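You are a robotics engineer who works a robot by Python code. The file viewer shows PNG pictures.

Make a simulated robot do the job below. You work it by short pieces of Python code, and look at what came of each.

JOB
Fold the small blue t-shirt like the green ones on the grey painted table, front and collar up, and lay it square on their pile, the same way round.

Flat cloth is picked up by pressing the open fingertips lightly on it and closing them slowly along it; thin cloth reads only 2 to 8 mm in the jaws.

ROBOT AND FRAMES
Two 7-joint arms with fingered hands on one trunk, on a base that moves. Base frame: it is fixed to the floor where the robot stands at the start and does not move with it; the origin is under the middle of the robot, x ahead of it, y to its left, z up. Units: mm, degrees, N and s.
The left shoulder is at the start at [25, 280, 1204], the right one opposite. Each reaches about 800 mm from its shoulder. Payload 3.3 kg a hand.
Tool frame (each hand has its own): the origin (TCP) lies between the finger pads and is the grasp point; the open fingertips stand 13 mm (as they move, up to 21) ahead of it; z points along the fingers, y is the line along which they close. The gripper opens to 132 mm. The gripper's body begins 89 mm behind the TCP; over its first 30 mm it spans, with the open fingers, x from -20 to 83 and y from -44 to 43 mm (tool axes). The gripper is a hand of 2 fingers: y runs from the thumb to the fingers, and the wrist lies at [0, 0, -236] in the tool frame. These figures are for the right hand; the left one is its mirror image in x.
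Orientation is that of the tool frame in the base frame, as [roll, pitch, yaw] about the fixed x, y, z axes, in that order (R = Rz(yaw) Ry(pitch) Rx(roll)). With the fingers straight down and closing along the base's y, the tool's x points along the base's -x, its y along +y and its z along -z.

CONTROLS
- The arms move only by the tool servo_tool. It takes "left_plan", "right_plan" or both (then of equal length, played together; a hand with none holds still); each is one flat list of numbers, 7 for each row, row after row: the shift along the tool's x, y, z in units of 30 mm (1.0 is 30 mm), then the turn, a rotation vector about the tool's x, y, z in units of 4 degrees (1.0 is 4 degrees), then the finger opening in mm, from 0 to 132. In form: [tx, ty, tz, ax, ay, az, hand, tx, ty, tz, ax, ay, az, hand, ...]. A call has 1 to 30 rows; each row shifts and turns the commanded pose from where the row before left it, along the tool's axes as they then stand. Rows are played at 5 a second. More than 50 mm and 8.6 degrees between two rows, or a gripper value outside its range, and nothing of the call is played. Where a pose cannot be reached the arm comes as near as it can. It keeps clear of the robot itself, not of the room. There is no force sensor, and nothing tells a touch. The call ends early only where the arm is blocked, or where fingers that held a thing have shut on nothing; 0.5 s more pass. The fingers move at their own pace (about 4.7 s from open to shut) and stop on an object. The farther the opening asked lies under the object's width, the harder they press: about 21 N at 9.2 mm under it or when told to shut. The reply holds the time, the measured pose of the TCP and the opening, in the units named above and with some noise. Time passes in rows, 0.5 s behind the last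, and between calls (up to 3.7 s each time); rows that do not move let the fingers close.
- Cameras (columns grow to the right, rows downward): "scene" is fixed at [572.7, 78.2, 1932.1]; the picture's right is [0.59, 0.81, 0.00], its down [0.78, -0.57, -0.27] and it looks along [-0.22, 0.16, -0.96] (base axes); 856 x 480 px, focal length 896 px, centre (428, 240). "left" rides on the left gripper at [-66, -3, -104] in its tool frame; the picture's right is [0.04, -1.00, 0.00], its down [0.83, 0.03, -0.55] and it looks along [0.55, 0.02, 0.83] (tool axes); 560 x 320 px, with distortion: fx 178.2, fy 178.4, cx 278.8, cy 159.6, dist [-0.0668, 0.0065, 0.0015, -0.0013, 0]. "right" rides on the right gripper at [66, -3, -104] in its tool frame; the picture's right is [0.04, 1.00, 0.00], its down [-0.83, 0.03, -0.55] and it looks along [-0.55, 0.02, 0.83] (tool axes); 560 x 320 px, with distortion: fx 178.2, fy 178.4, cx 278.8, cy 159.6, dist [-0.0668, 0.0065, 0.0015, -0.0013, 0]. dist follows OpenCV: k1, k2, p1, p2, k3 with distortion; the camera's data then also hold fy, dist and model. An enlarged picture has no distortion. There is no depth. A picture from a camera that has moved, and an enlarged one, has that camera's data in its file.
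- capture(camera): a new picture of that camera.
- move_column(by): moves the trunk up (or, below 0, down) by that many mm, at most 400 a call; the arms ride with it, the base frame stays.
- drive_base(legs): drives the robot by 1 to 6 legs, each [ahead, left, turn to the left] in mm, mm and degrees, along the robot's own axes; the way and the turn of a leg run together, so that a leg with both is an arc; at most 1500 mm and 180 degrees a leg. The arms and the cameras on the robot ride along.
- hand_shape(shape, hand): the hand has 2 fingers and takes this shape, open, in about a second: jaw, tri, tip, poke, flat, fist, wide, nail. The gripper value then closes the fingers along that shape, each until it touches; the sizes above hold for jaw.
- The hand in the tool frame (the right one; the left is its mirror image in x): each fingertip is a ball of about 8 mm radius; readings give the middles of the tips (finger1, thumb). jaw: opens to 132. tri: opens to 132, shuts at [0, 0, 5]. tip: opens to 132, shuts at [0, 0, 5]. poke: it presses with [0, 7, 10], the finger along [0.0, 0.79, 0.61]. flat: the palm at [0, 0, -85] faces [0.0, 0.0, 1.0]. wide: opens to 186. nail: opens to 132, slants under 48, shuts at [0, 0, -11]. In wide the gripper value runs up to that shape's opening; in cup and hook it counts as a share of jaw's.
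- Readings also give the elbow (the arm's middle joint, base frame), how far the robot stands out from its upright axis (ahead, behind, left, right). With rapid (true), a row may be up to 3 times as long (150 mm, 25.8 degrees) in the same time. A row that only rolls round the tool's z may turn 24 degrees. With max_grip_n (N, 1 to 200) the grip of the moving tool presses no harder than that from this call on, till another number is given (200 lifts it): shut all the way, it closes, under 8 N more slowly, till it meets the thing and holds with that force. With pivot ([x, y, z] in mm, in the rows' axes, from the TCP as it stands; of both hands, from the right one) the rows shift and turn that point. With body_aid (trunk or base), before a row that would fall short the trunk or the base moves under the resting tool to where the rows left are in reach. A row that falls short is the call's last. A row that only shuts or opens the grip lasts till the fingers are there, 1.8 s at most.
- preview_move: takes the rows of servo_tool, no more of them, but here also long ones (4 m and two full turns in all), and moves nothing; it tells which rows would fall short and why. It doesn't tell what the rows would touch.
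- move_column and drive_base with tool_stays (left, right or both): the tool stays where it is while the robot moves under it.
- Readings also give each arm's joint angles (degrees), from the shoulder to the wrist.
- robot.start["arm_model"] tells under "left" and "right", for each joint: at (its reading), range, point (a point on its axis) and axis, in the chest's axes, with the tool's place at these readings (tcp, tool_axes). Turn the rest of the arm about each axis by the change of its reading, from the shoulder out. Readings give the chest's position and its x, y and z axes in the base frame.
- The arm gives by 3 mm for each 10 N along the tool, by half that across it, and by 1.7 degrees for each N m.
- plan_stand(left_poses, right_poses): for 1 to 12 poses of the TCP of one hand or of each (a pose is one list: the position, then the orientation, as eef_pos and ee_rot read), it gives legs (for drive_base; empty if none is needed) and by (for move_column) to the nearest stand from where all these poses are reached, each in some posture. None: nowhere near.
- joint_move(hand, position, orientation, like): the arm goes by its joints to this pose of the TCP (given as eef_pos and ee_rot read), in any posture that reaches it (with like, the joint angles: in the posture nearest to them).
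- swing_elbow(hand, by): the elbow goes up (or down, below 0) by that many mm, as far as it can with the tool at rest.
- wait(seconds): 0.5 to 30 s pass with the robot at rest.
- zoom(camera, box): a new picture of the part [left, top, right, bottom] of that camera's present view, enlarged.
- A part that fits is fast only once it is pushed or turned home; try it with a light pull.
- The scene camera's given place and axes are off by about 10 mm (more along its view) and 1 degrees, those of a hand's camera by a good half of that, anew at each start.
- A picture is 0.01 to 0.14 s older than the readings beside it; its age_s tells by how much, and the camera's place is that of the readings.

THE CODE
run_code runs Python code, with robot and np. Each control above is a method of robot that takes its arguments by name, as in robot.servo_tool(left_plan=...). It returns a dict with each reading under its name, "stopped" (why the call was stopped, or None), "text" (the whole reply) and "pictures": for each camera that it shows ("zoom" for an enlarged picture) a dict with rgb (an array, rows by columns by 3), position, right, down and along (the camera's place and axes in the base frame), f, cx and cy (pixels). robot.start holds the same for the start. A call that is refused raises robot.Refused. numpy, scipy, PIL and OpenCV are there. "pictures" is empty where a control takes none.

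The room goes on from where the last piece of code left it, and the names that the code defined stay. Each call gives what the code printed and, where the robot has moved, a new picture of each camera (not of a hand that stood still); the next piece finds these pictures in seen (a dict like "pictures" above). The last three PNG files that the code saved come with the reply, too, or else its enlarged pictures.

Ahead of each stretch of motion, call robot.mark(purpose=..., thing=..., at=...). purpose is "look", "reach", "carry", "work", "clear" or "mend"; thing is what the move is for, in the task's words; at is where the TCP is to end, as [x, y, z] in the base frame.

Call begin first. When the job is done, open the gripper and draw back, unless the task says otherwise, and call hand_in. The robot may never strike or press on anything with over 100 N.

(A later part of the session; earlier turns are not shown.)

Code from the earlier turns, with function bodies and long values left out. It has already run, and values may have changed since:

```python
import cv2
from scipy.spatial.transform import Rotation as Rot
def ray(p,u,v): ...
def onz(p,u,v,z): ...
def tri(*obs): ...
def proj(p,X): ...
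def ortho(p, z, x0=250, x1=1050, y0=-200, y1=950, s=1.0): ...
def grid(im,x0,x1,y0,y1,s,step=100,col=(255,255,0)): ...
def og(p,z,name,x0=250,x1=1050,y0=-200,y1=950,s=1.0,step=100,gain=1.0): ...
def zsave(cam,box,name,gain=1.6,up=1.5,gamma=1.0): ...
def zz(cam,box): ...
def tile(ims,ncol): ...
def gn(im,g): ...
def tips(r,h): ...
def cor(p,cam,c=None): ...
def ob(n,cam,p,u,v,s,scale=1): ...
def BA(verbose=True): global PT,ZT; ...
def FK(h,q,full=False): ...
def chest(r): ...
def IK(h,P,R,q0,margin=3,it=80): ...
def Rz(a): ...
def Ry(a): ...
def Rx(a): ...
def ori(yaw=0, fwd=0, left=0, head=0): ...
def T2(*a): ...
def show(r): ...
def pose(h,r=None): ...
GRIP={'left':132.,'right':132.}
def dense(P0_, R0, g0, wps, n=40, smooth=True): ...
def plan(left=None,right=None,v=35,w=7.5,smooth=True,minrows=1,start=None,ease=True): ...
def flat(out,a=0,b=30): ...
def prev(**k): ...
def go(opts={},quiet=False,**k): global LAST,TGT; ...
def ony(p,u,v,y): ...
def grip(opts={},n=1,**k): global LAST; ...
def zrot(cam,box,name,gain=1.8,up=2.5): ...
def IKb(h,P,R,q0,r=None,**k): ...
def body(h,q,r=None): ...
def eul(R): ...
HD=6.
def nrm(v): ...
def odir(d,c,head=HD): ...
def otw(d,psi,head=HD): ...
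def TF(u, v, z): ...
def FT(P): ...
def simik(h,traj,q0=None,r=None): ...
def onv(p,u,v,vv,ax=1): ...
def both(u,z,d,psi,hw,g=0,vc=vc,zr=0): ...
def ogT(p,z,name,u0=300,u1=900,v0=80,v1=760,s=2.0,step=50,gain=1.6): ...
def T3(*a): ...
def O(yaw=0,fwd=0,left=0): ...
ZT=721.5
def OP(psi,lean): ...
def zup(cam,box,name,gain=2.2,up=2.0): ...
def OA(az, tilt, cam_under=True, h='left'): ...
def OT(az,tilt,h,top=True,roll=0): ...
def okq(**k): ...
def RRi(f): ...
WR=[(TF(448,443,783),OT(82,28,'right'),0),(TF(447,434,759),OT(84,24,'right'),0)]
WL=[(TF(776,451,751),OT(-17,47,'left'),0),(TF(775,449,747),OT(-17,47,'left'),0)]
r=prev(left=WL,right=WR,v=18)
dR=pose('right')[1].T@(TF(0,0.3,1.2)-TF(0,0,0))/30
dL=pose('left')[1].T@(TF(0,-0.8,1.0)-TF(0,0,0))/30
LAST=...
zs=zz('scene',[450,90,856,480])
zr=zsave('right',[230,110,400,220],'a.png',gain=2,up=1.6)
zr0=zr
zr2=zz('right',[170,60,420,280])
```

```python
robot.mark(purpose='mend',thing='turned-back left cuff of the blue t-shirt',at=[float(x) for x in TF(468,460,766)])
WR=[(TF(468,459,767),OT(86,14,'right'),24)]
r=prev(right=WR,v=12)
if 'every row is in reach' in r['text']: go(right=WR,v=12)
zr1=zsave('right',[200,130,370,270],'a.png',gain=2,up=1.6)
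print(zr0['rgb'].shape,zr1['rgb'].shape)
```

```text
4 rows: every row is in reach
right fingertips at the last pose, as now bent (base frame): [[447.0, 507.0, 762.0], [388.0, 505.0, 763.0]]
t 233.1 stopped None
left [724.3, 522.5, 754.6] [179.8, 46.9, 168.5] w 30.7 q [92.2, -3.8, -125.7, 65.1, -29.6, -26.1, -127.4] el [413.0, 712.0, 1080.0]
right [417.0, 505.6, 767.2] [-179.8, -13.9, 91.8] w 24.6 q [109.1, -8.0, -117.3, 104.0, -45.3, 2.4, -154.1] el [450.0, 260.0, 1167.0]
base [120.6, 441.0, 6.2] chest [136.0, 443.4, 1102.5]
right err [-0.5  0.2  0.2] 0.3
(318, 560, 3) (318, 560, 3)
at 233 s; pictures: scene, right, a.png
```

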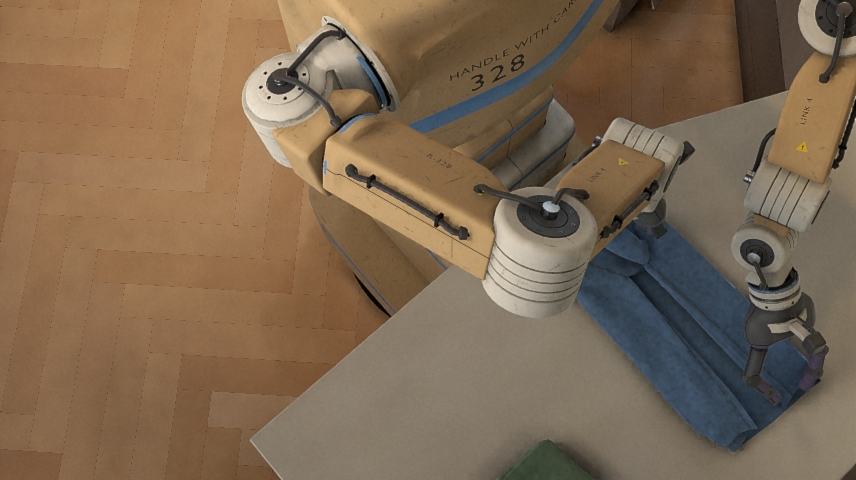

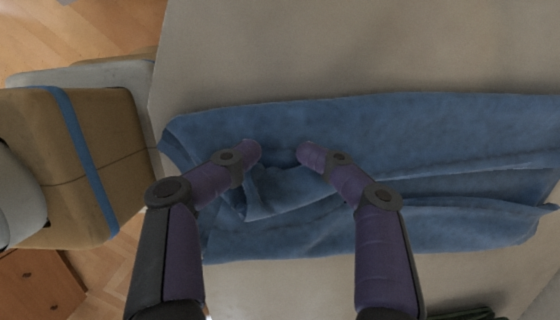

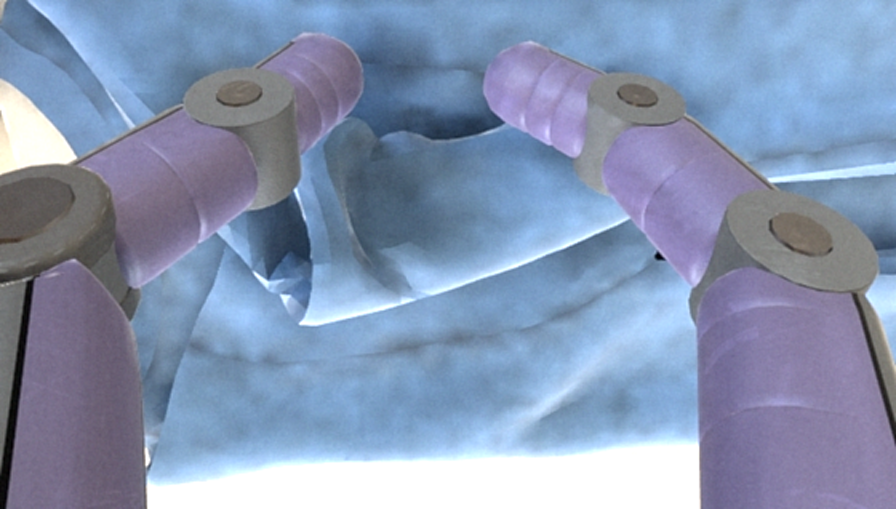

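```python
for nm,a,b in (('tip',(293,126),(354,118)),('edge',(352,165),(405,132)),('foldcorner',(240,422),(303,325)),('inner',(168,372),(252,272)),('foldmid',(400,385),(415,300))):
    x,e=T3((zr0,'right',a[0],a[1],1.6),(zr1,'right',b[0],b[1],1.6));print(nm,x.round(1),round(x[2]-ZT,1),np.round(e,1))
# dense stereo on texture by plane sweep
def orth(c,z,u0,u1,v0,v1,s):
    uu,vv=np.meshgrid(np.arange(u1,u0,-1/s),np.arange(v1,v0,-1/s),indexing='ij')
    h=np.radians(HD);P=np.stack([uu*np.cos(h)-vv*np.sin(h),uu*np.sin(h)+vv*np.cos(h),np.full_like(uu,z)],-1)-np.array(c['position'])
    Z=P@np.array(c['along']);x=(P@np.array(c['right']))/Z*c['f']+c['cx'];y=(P@np.array(c['down']))/Z*c['f']+c['cy']
    return cv2.remap(c['rgb'].astype(np.float32).mean(2),x.astype(np.float32),y.astype(np.float32),cv2.INTER_LINEAR)
def sweep(ca,cb,u0,u1,v0,v1,zs,s=2,win=25):
    best=None
    S=[]
    for z in zs:
        A=orth(ca,z,u0,u1,v0,v1,s);B=orth(cb,z,u0,u1,v0,v1,s)
        A=cv2.GaussianBlur(A,(0,0),1.2);B=cv2.GaussianBlur(B,(0,0),1.2)
        A-=cv2.GaussianBlur(A,(0,0),8);B-=cv2.GaussianBlur(B,(0,0),8)
        f=lambda X:cv2.blur(X,(win,win))
        S.append(f(A*B)/np.sqrt(f(A*A)*f(B*B)+1e-6))
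    S=np.array(S);return np.array(zs)[S.argmax(0)],S.max(0)
zr3=zz('right',[170,90,420,290])
H,S=sweep(cor(zr2,'right'),cor(zr3,'right'),420,520,360,490,np.arange(ZT,ZT+40,1.))
print('     ',' '.join('%5d'%v for v in range(485,360,-10)))
for u in range(515,420,-10):
    print(u,' ',' '.join(('%5.0f'%(H[(520-u)*2,(490-v)*2]-ZT) if S[(520-u)*2,(490-v)*2]>0.75 else '    .') for v in range(485,360,-10)))
```

```text
tip [450.5 447.5 747.9] 26.4 [0.2 0.2]
edge [461.4 439.1 736.9] 15.4 [0.2 0.2]
foldcorner [437.7 400.7 760.6] 39.1 [0.9 0.9]
inner [423.9 405.7 747.1] 25.6 [1.8 1.8]
foldmid [464.2 405.  758.6] 37.1 [1.3 1.3]
        485   475   465   455   445   435   425   415   405   395   385   375   365
515      17     .    17     .     .     .     .     .     .     .     .    14    13
505       .     .     .     .     .     .     .     .     .     .    14    23    20
495       .     .     .     .     .     .     .     .     .     .    13    13    12
485       .    19     .     .     .     .     .     .    25    23     .    11    13
475      15    19    16    16    19    19     .     .    25    25     .     9     8
465       .    15    18    16    16    18     .    35     .    27     .    10     7
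455      11    14     .     .     .    16    39    38    33     .     .    12     8
445      14     7     .     .     .     .    35     .    37    36     .     .     8
435       .     .     .     .     .    22    34     .     .    36     .     .     .
425       .     .     .     .     .     .     .    24    22     .     .    15    10
at 233 s; pictures: 382_zoom.png
```

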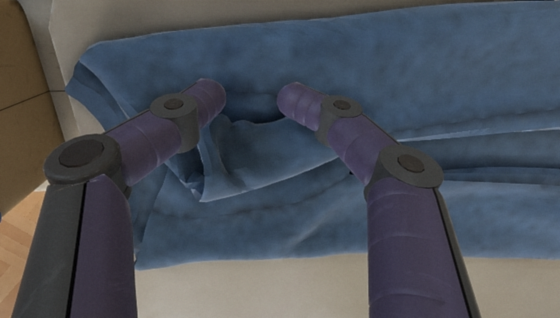

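```python
RB=OT(86,14,'right')
def ballp(u,v,h,R): return TF(u,v,ZT+h)-5*R[:,2]
robot.mark(purpose='mend',thing='brush the turned-back left cuff flat',at=[float(x) for x in ballp(462,360,40,RB)])
WR=[(ballp(464,463,31,RB),RB,12),(ballp(464,457,26,RB),RB,12),(ballp(464,445,28.5,RB),RB,12),(ballp(464,430,35,RB),RB,12),(ballp(464,418,40,RB),RB,12)]
r=prev(right=WR,v=9)
if 'every row is in reach' in r['text']: go(right=WR,v=9)
zr1=zsave('right',[170,60,420,270],'a.png',gain=2,up=1.8)
```

```text
8 rows: every row is in reach
right fingertips at the last pose, as now bent (base frame): [[437.0, 465.0, 761.0], [397.0, 463.0, 762.0]]
t 235.1 stopped None
left [724.4, 522.5, 754.6] [179.8, 46.9, 168.5] w 30.7 q [92.3, -3.8, -125.7, 65.1, -29.6, -26.1, -127.4] el [413.0, 712.0, 1080.0]
right [417.9, 463.0, 765.9] [-179.9, -14.0, 91.8] w 12.8 q [109.8, -0.7, -119.1, 112.6, -44.4, -1.4, -155.1] el [459.0, 224.0, 1171.0]
base [120.6, 441.0, 6.2] chest [136.0, 443.1, 1102.5]
right err [ 0.1 -0.  -0.5] 0.2
at 235 s; pictures: scene, right, a.png
```

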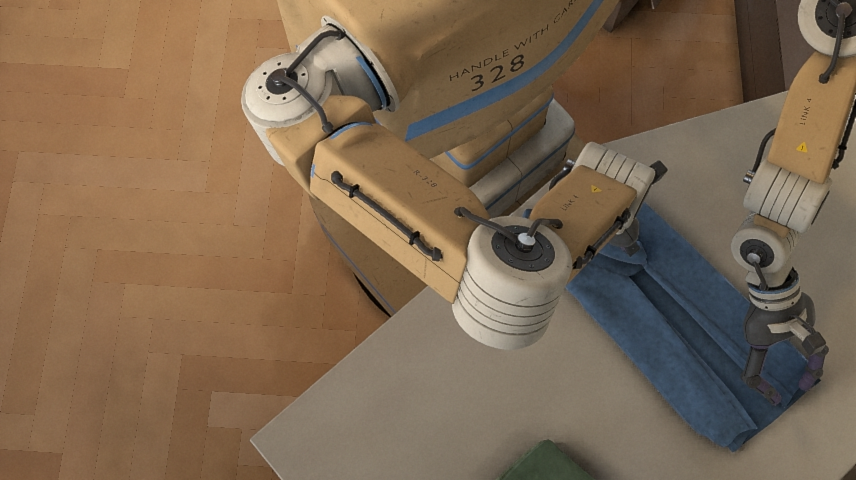

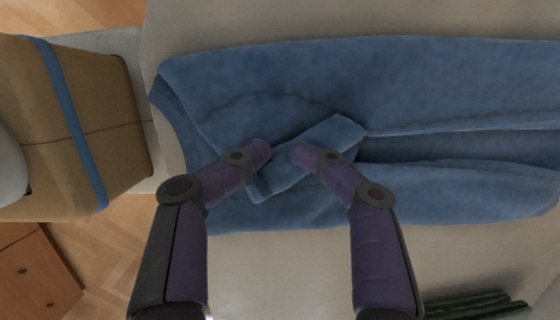

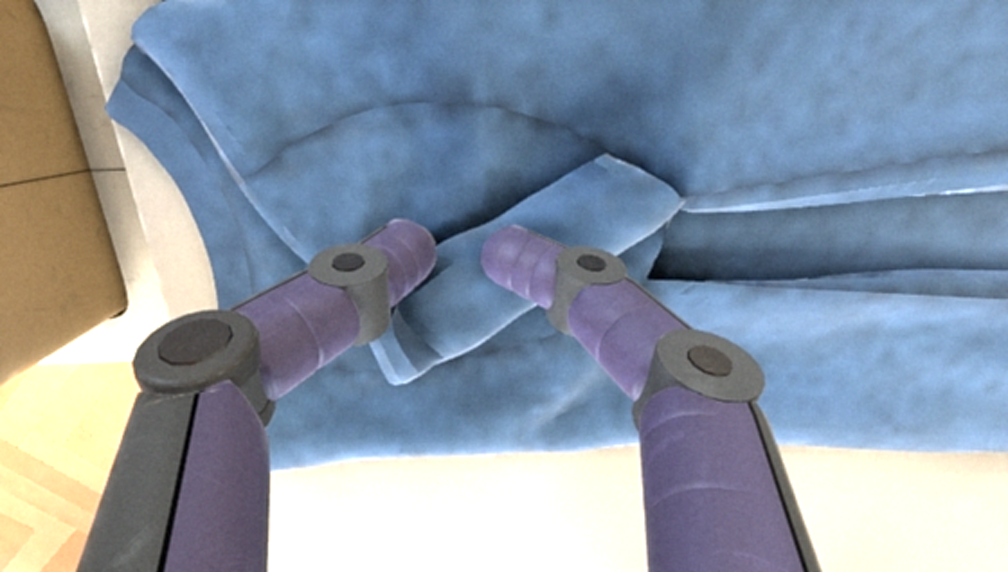

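```python
zr2=zsave('right',[220,100,380,220],'a.png',gain=2,up=1.8)
ogT(cor(zr1,'right'),ZT+24,'b.png',u0=380,u1=560,v0=320,v1=500,s=5,step=20,gain=2.2)
print([FT(t).round(1) for t in tips(LAST,'right')])
zs=zsave('scene',[560,190,690,300],'c.png',gain=2,up=1.2)
```

```text
[array([478.4, 417.4, 760.8]), array([450.2, 418.9, 761. ])]
at 235 s; pictures: a.png, b.png, c.png
```

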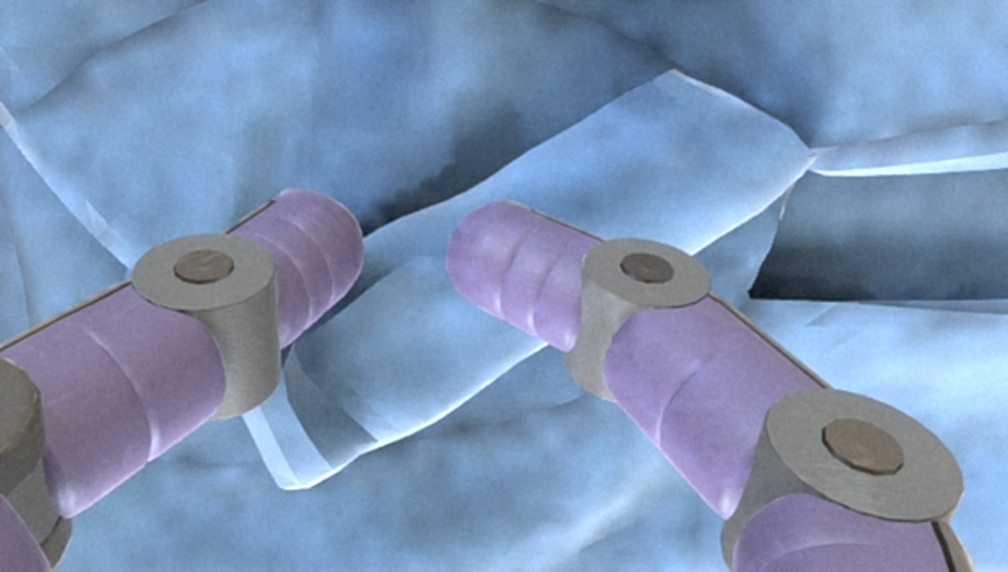

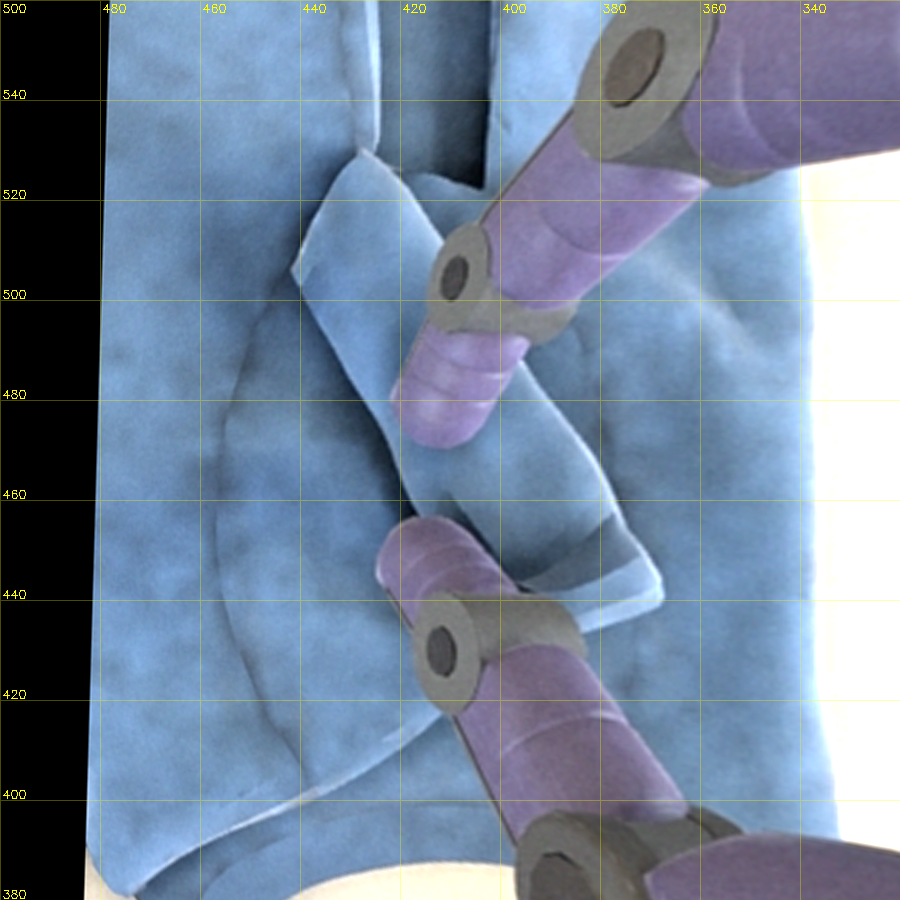

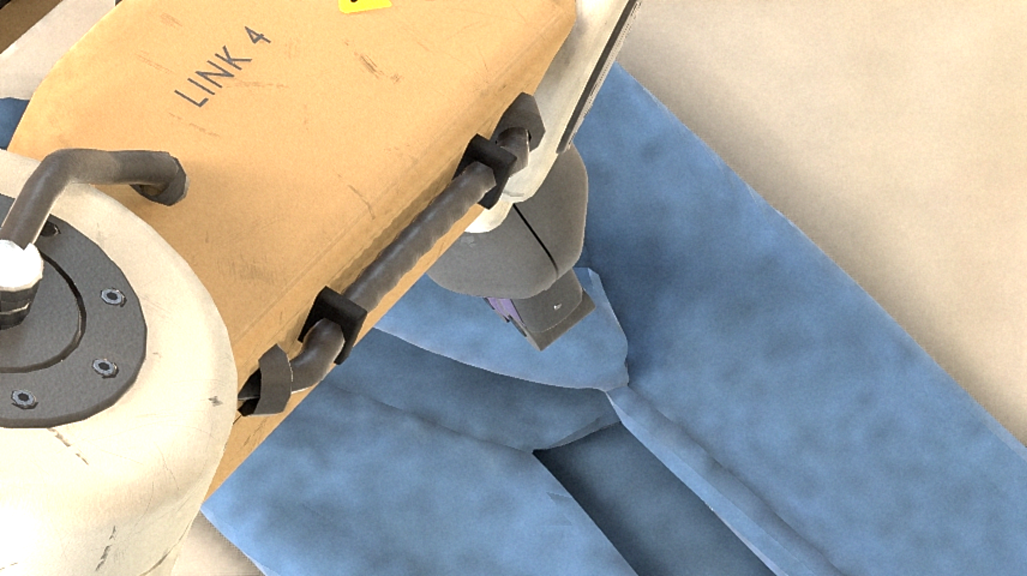

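```python
print([FT(t).round(1) for t in tips(LAST,'right')],GRIP)
robot.mark(purpose='mend',thing='brush the turned-back left cuff flat',at=[float(x) for x in ballp(470,352,36,RB)])
WR=[(ballp(466,402,42,RB),RB,12),(ballp(469,385,41,RB),RB,12),(ballp(471,368,37,RB),RB,12)]
r=prev(right=WR,v=10)
if 'every row is in reach' in r['text']: go(right=WR,v=10)
zr1=zsave('right',[150,30,420,270],'a.png',gain=2,up=1.8)
ogT(cor(zr1,'right'),ZT+18,'b.png',u0=360,u1=560,v0=300,v1=510,s=4.5,step=20,gain=2.2)
```

```text
[array([478.4, 417.4, 760.8]), array([450.2, 418.9, 761. ])] {'left': 28, 'right': 12.0}
7 rows: every row is in reach
right fingertips at the last pose, as now bent (base frame): [[445.0, 415.0, 759.0], [417.0, 414.0, 759.0]]
t 236.8 stopped None
left [724.4, 522.2, 754.6] [179.7, 46.9, 168.5] w 30.7 q [92.3, -3.8, -125.7, 65.2, -29.6, -26.1, -127.4] el [413.0, 712.0, 1080.0]
right [431.0, 413.4, 763.5] [179.7, -13.8, 92.4] w 12.8 q [110.5, 8.4, -122.3, 118.6, -43.4, -3.4, -160.7] el [464.0, 177.0, 1174.0]
base [120.6, 441.0, 6.2] chest [136.1, 442.8, 1102.5]
right err [ 1.  -0.6  0.1] 0.5
at 237 s; pictures: scene, right, a.png, b.png
```

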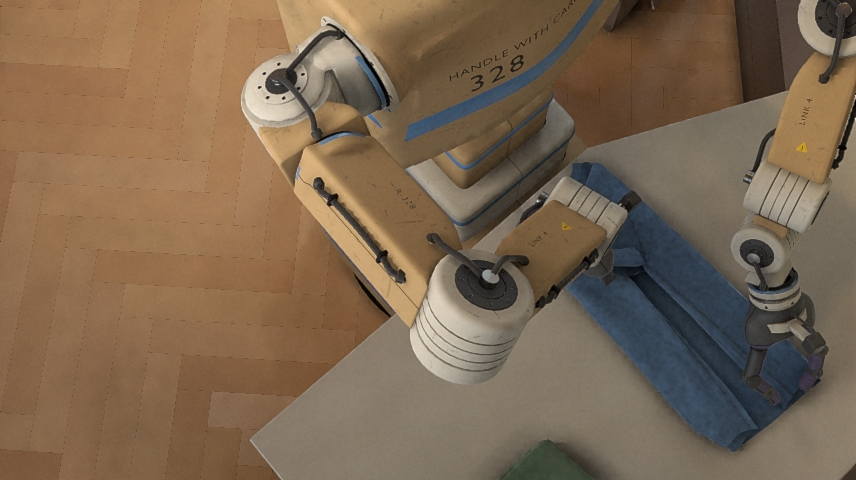

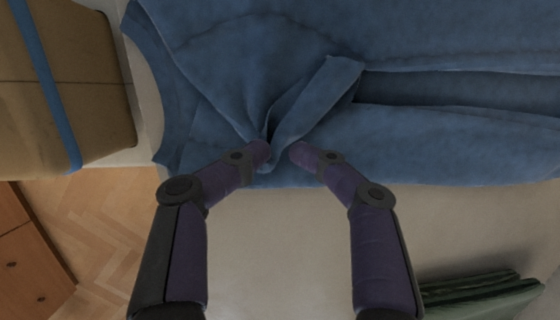

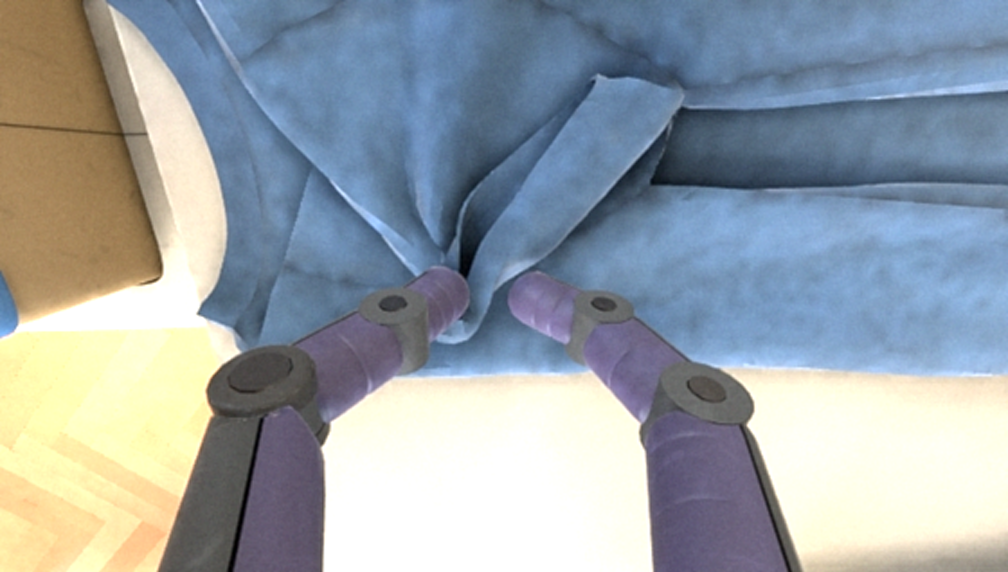

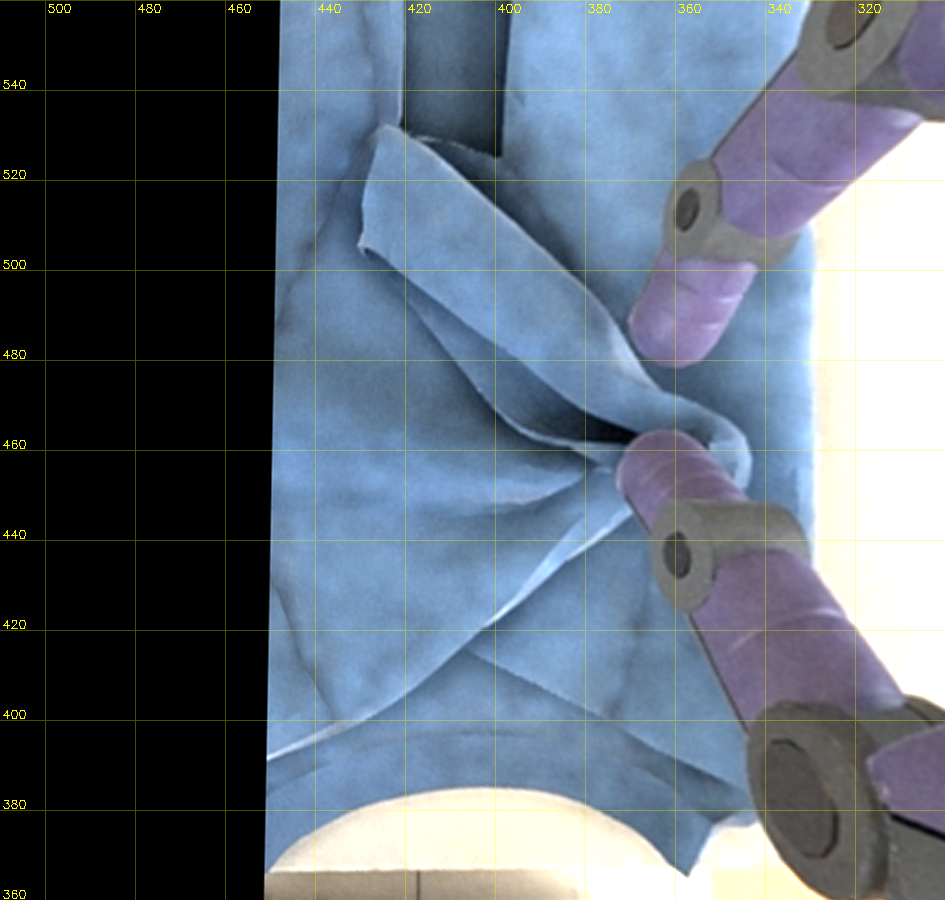

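```python
robot.mark(purpose='clear',thing='left cuff of the blue t-shirt',at=[float(x) for x in ballp(472,364,70,RB)])
WR=[(ballp(472,364,50,RB),RB,12),(ballp(472,364,72,RB),RB,14)]
r=prev(right=WR,v=12)
if 'every row is in reach' in r['text']: go(right=WR,v=12)
zr2=zsave('right',[150,30,420,270],'a.png',gain=2,up=1.8)
ogT(cor(zr2,'right'),ZT+18,'b.png',u0=360,u1=560,v0=300,v1=510,s=4.5,step=20,gain=2.2)
zs=zz('scene',[450,90,856,480]);ogT(cor(zs,'scene'),ZT+8,'c.png',u0=320,u1=860,v0=250,v1=620,s=2.0,gain=2)
```

```text
4 rows: every row is in reach
right fingertips at the last pose, as now bent (base frame): [[445.0, 412.0, 794.0], [417.0, 411.0, 794.0]]
t 238.2 stopped None
left [724.4, 522.3, 754.6] [179.7, 46.9, 168.5] w 30.7 q [92.5, -3.7, -125.6, 65.3, -29.7, -26.1, -127.4] el [413.0, 712.0, 1080.0]
right [431.5, 410.4, 798.7] [-179.8, -14.1, 91.8] w 13.9 q [116.5, 10.5, -119.9, 121.5, -43.9, 1.7, -157.8] el [455.0, 166.0, 1202.0]
base [120.6, 441.0, 6.2] chest [136.1, 442.8, 1101.3]
right err [0.1 0.3 0.3] 0.3
at 238 s; pictures: scene, right, a.png, b.png, c.png
```

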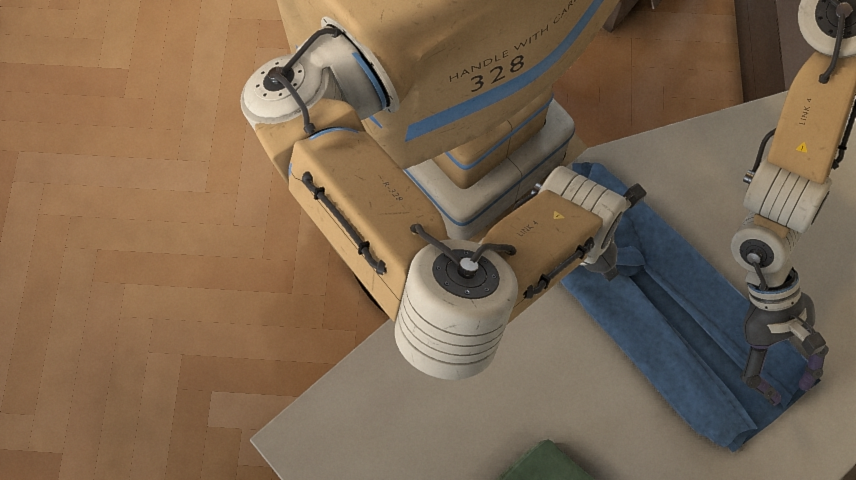

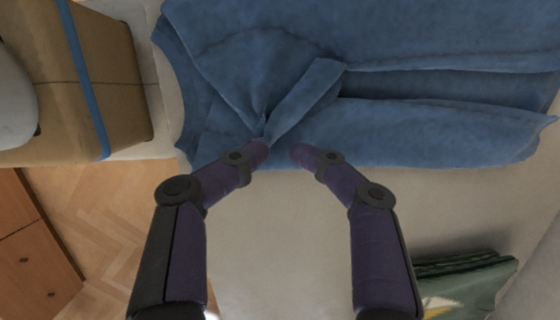

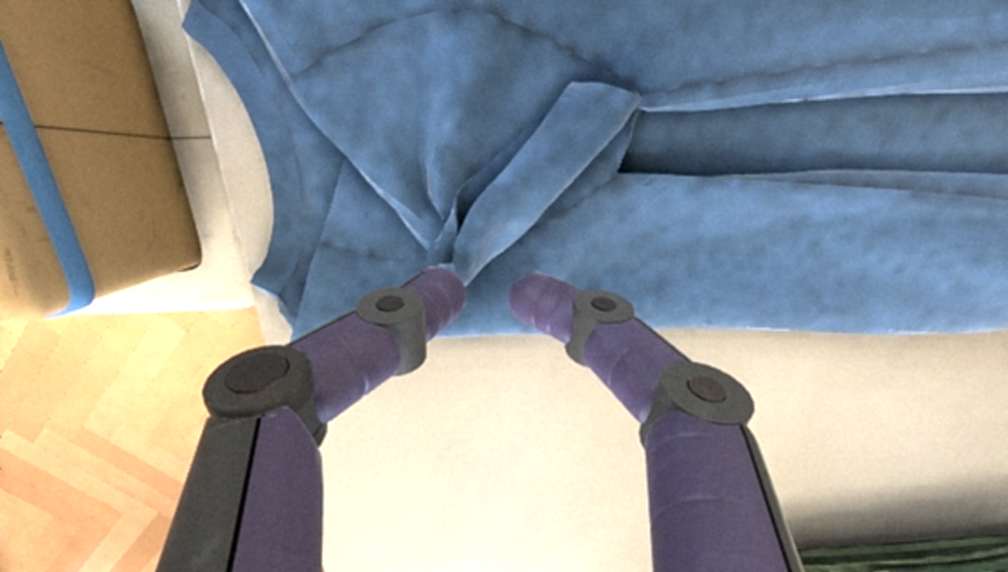

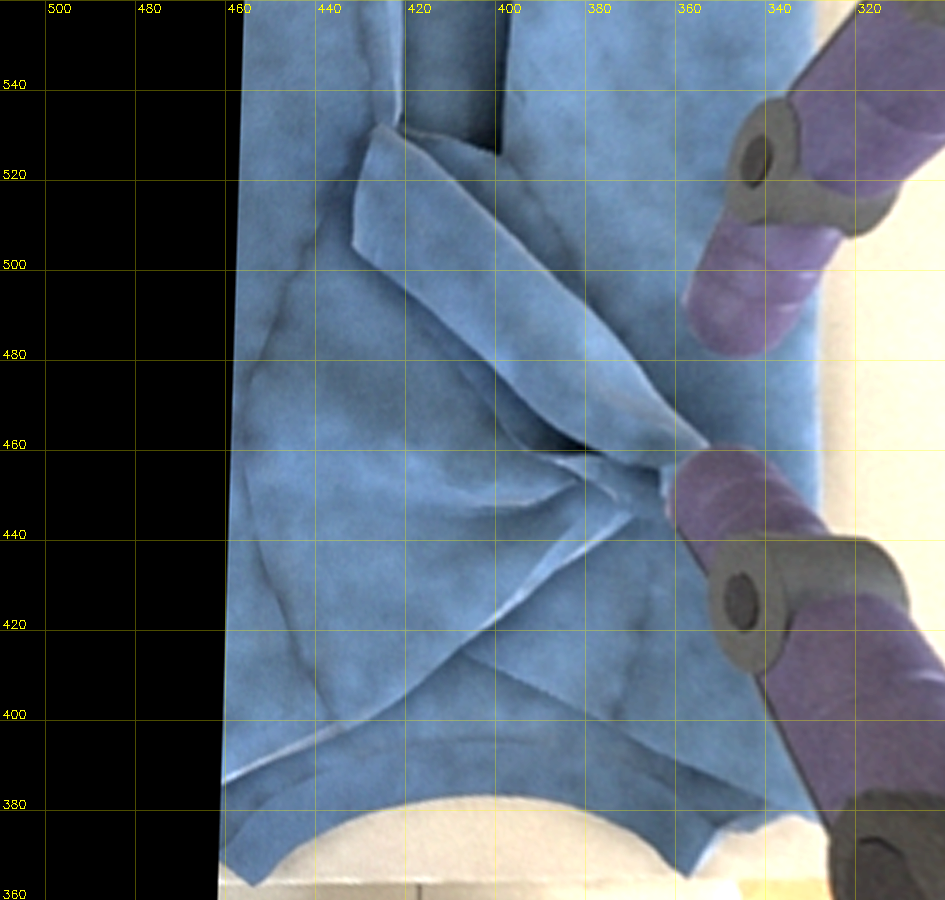

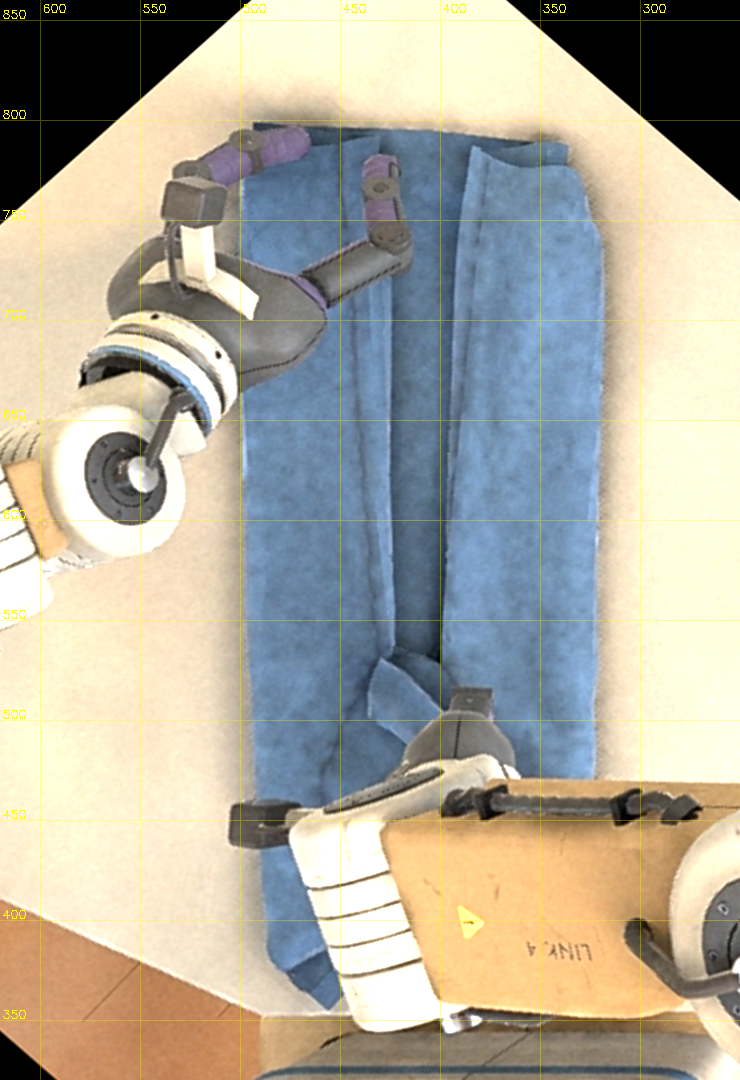

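```python
for nm,a,b in (('corner',(598,75),(571,84)),('underarm',(683,92),(639,96)),('rs_under',(650,184),(619,173)),('seam',(311,172),(345,158))):
    x,e=T3((zr1,'right',a[0],a[1],1.8),(zr2,'right',b[0],b[1],1.8));print(nm,x.round(1),round(x[2]-ZT,1),np.round(e,1))
zs1=zsave('scene',[590,220,680,290],'a.png',gain=2.2,up=1.3)
zr3=zsave('right',[240,50,380,180],'b.png',gain=2.2,up=2)
```

```text
corner [505.5 430.  741.4] 19.9 [0.4 0.4]
underarm [531.4 425.1 741.5] 20.0 [0.4 0.4]
rs_under [531.5 397.7 725. ] 3.5 [0. 0.]
seam [422.2 405.7 757.2] 35.7 [1.1 1.1]
at 238 s; pictures: a.png, b.png
```

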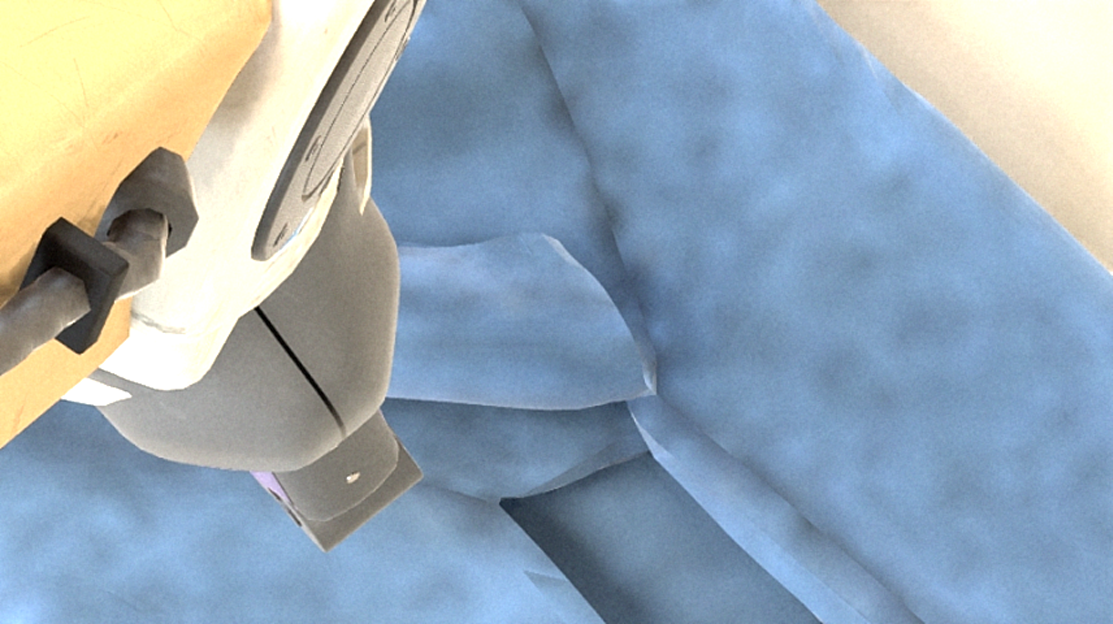

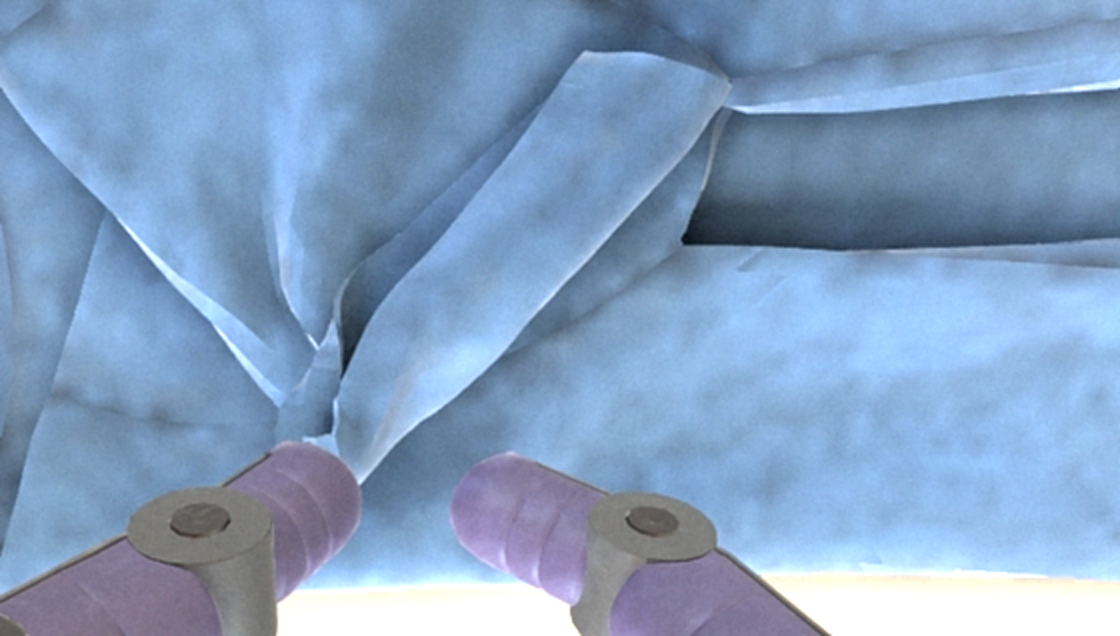

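```python
def OU(az,tilt,h): return OT(az,tilt,h,top=False)
def slerpR(A,B,f): return (Rot.from_matrix(A)*Rot.from_rotvec(f*Rot.from_matrix(A.T@B).as_rotvec())).as_matrix()
def rolled(h,R0,R1,sgn,f):
    B=R1@Rz(180);return slerpR(R0,B,f)@Rz(sgn*180*f)
RL=OU(-35,44,'left');RR=OU(38,44,'right')
GL=TF(783,486,ZT+11.5);GR=TF(774,332,ZT+11.5)
R0L=pose('left')[1];R0R=pose('right')[1]
for sL,sR in((1,-1),(-1,1)):
    WL=[(TF(765,452,790),rolled('left',R0L,RL,sL,.15),34),(TF(755,466,808),rolled('left',R0L,RL,sL,.4),38),(TF(762,478,805),rolled('left',R0L,RL,sL,.7),40),(GL+[0,0,32],RL,40),(GL,RL,40)]
    WR=[(TF(520,355,815),rolled('right',R0R,RR,sR,.15),24),(TF(610,342,825),rolled('right',R0R,RR,sR,.4),34),(TF(705,334,812),rolled('right',R0R,RR,sR,.7),40),(GR+[0,0,32],RR,40),(GR,RR,40)]
    n,t,traj=okq(left=WL,right=WR,v=40,w=8.4)
    print(sL,sR,n,t)
    for h in('left','right'): print(simik(h,traj[h]).round(0)[[0,n//2,-1]])
print(LAST['trunk travel left (down, up)'],LAST['stands out'])
```

```text
1 -1 25 left hand would fall short: row 9, 10, 11, 12, 13, 14, 15, 16, 17, 18, 19, 20, 21, 22, 23, 24 (row 9: joint 3, 7 at its end (1 is at the shoulder); short by 2.0 mm and 4.
[[  92.   -4. -126.   64.  -29.  -25. -128.    1.]
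 [ 116.  -18. -144.   90.  -39.  -30. -169.  369.]
 [ 108.  -20. -144.  119.  -81.  -66. -169. 1507.]]
[[ 116.   10. -120.  120.  -44.    2. -159.    0.]
 [ 124.  -20. -144.  130.  -51.  -54. -169.  653.]
 [ 113.  -20. -144.  118.  -81.  -49. -169. 1405.]]
-1 1 29 every row is in reach
[[  92.   -4. -126.   64.  -29.  -25. -128.    1.]
 [  84.   15.  -92.   79.  -42.  -32.  -68.    1.]
 [  64.   12.  -67.   57.  -36.  -25.  -22.    0.]]
[[ 116.   10. -120.  120.  -44.    2. -159.    0.]
 [ 105.   26. -111.   98.  -44.    0.  -80.    0.]
 [  74.   20.  -90.   65.  -30.  -13.   -6.    0.]]
[-384.0, 377.0] [630.0, 310.0, 340.0, 380.0]
at 238 s; pictures: scene
```

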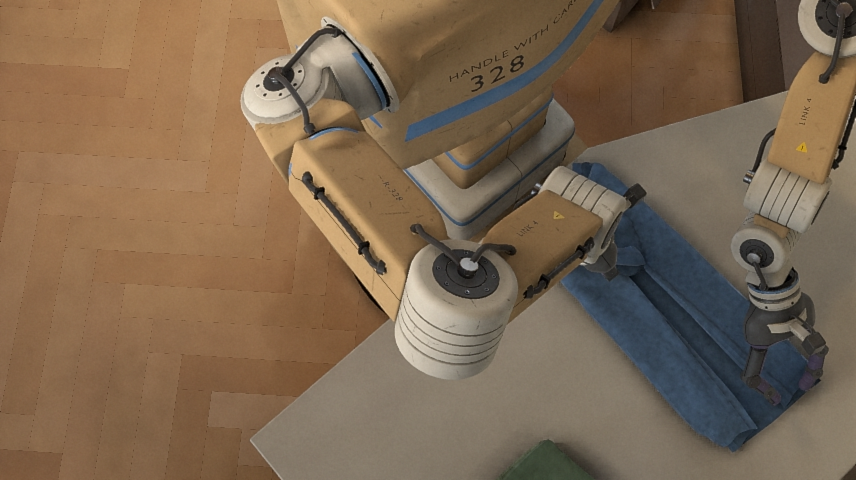

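```python
sL,sR=-1,1
WLa=[(TF(765,452,790),rolled('left',R0L,RL,sL,.15),34),(TF(755,466,808),rolled('left',R0L,RL,sL,.4),38),(TF(762,478,805),rolled('left',R0L,RL,sL,.7),40),(GL+[0,0,32],RL,40)]
WRa=[(TF(520,355,815),rolled('right',R0R,RR,sR,.15),24),(TF(610,342,825),rolled('right',R0R,RR,sR,.4),34),(TF(705,334,812),rolled('right',R0R,RR,sR,.7),40),(GR+[0,0,32],RR,40)]
def foldpath(h,v0,u0,az0,uend=392,azend=130,tilt=44):
    s=-1 if h=='left' else 1
    pts=[(u0-22,62,.06),(u0-85,135,.25),(595,186,.5),(515,160,.7),(445,103,.87),(uend+6,48,1)]
    return [(TF(u,v0,ZT+hh),OU(s*(az0+(azend-az0)*f),tilt,h),0) for u,hh,f in pts]
WL=WLa+[(GL,RL,40)]+foldpath('left',474,771,35)+[(TF(385,485,ZT+11.5),OU(-130,44,'left'),40)]
WR=WRa+[(GR,RR,40)]+foldpath('right',343,763,38)+[(TF(385,328,ZT+11.5),OU(130,44,'right'),40)]
n,t,traj=okq(left=WL,right=WR,v=90,w=16)
print(n,t)
out,traj=plan(left=WL,right=WR,v=30,w=6)
for h in('left','right'): print(simik(h,traj[h]).round(0)[-36::5])
```

```text
23 every row is in reach
[[ 79.  17. -84.  77. -44. -32. -52.   1.]
 [ 75.  17. -76.  74. -45. -31. -38.   1.]
 [ 70.  15. -70.  66. -43. -28. -27.   1.]
 [ 64.  13. -67.  58. -38. -24. -22.   0.]
 [ 71.  24. -58.  87. -64. -17. -13.   0.]
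 [ 76.  30. -54. 101. -78.   5. -20.   0.]
 [ 67.  30. -59. 109. -79.  13. -40.   0.]
 [ 57.  29. -71. 104. -76.   8. -62.   2.]]
[[  98.   26. -106.   89.  -43.   -3.  -57.    2.]
 [  91.   25. -100.   81.  -41.   -6.  -36.    0.]
 [  83.   23.  -94.   71.  -37.   -9.  -18.    0.]
 [  74.   21.  -90.   66.  -31.  -12.   -7.    0.]
 [  86.   34.  -85.   93.  -47.   -3.   -5.    0.]
 [  94.   41.  -83.  104.  -55.   18.  -17.    0.]
 [  87.   41.  -90.  113.  -55.   23.  -37.    0.]
 [  76.   37. -101.  110.  -52.   18.  -59.    0.]]
at 238 s; pictures: scene
```

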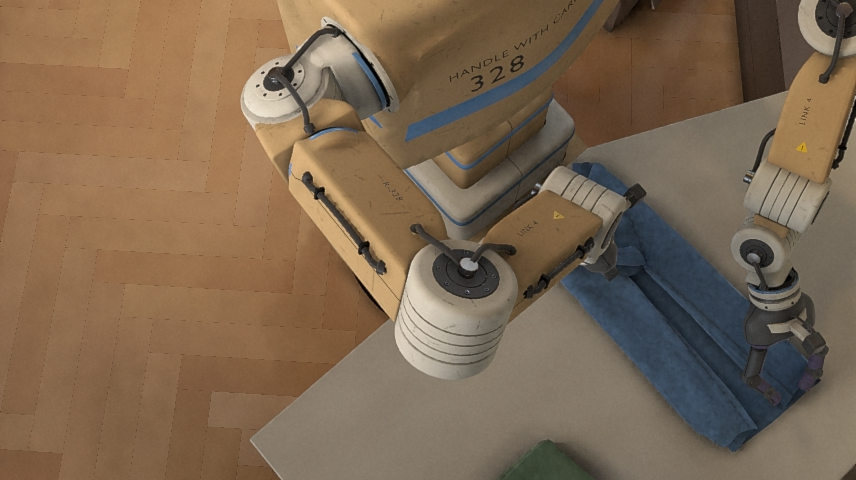

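```python
r=prev(left=WLa,right=WRa,v=40,w=8.4)
assert 'every row is in reach' in r['text']
robot.mark(purpose='reach',thing='both hem corners of the blue t-shirt',at=[float(x) for x in GR])
go(left=WLa,right=WRa,v=40,w=8.4)
zs=zz('scene',[450,90,856,480]);ogT(cor(zs,'scene'),ZT+8,'a.png',u0=320,u1=860,v0=250,v1=620,s=2.0,gain=2)
zl=zsave('left',[150,40,410,240],'b.png',gain=2,up=1.8);zr=zsave('right',[150,40,410,240],'c.png',gain=2,up=1.8)
for h in('left','right'): print([FT(t).round(1) for t in tips(LAST,h)])
```

```text
28 rows: every row is in reach
left fingertips at the last pose, as now bent (base frame): [[720.0, 544.0, 761.0], [742.0, 584.0, 762.0]]
right fingertips at the last pose, as now bent (base frame): [[728.0, 424.0, 762.0], [748.0, 403.0, 763.0]]
t 244.2 stopped None
left [728.2, 564.2, 765.2] [179.5, -43.9, -28.8] w 38.0 q [65.8, 13.7, -63.6, 63.2, -42.7, -28.4, -18.2] el [377.0, 795.0, 979.0]
right [735.4, 411.5, 766.0] [-179.9, 44.1, -136.0] w 38.9 q [77.4, 23.1, -88.7, 71.4, -34.8, -15.3, -2.4] el [457.0, 106.0, 1025.0]
base [120.6, 441.0, 6.2] chest [136.7, 443.0, 1101.9]
left err [ 0.3 -1.   0.2] 0.4
right err [0.3 0.4 1. ] 0.1
[array([770.1, 460.4, 762.4]), array([802.7, 505.5, 761.5])]
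[array([760.7, 355.5, 762.3]), array([794.3, 312.9, 762.2])]
at 244 s; pictures: scene, right, left, a.png, b.png, c.png
```

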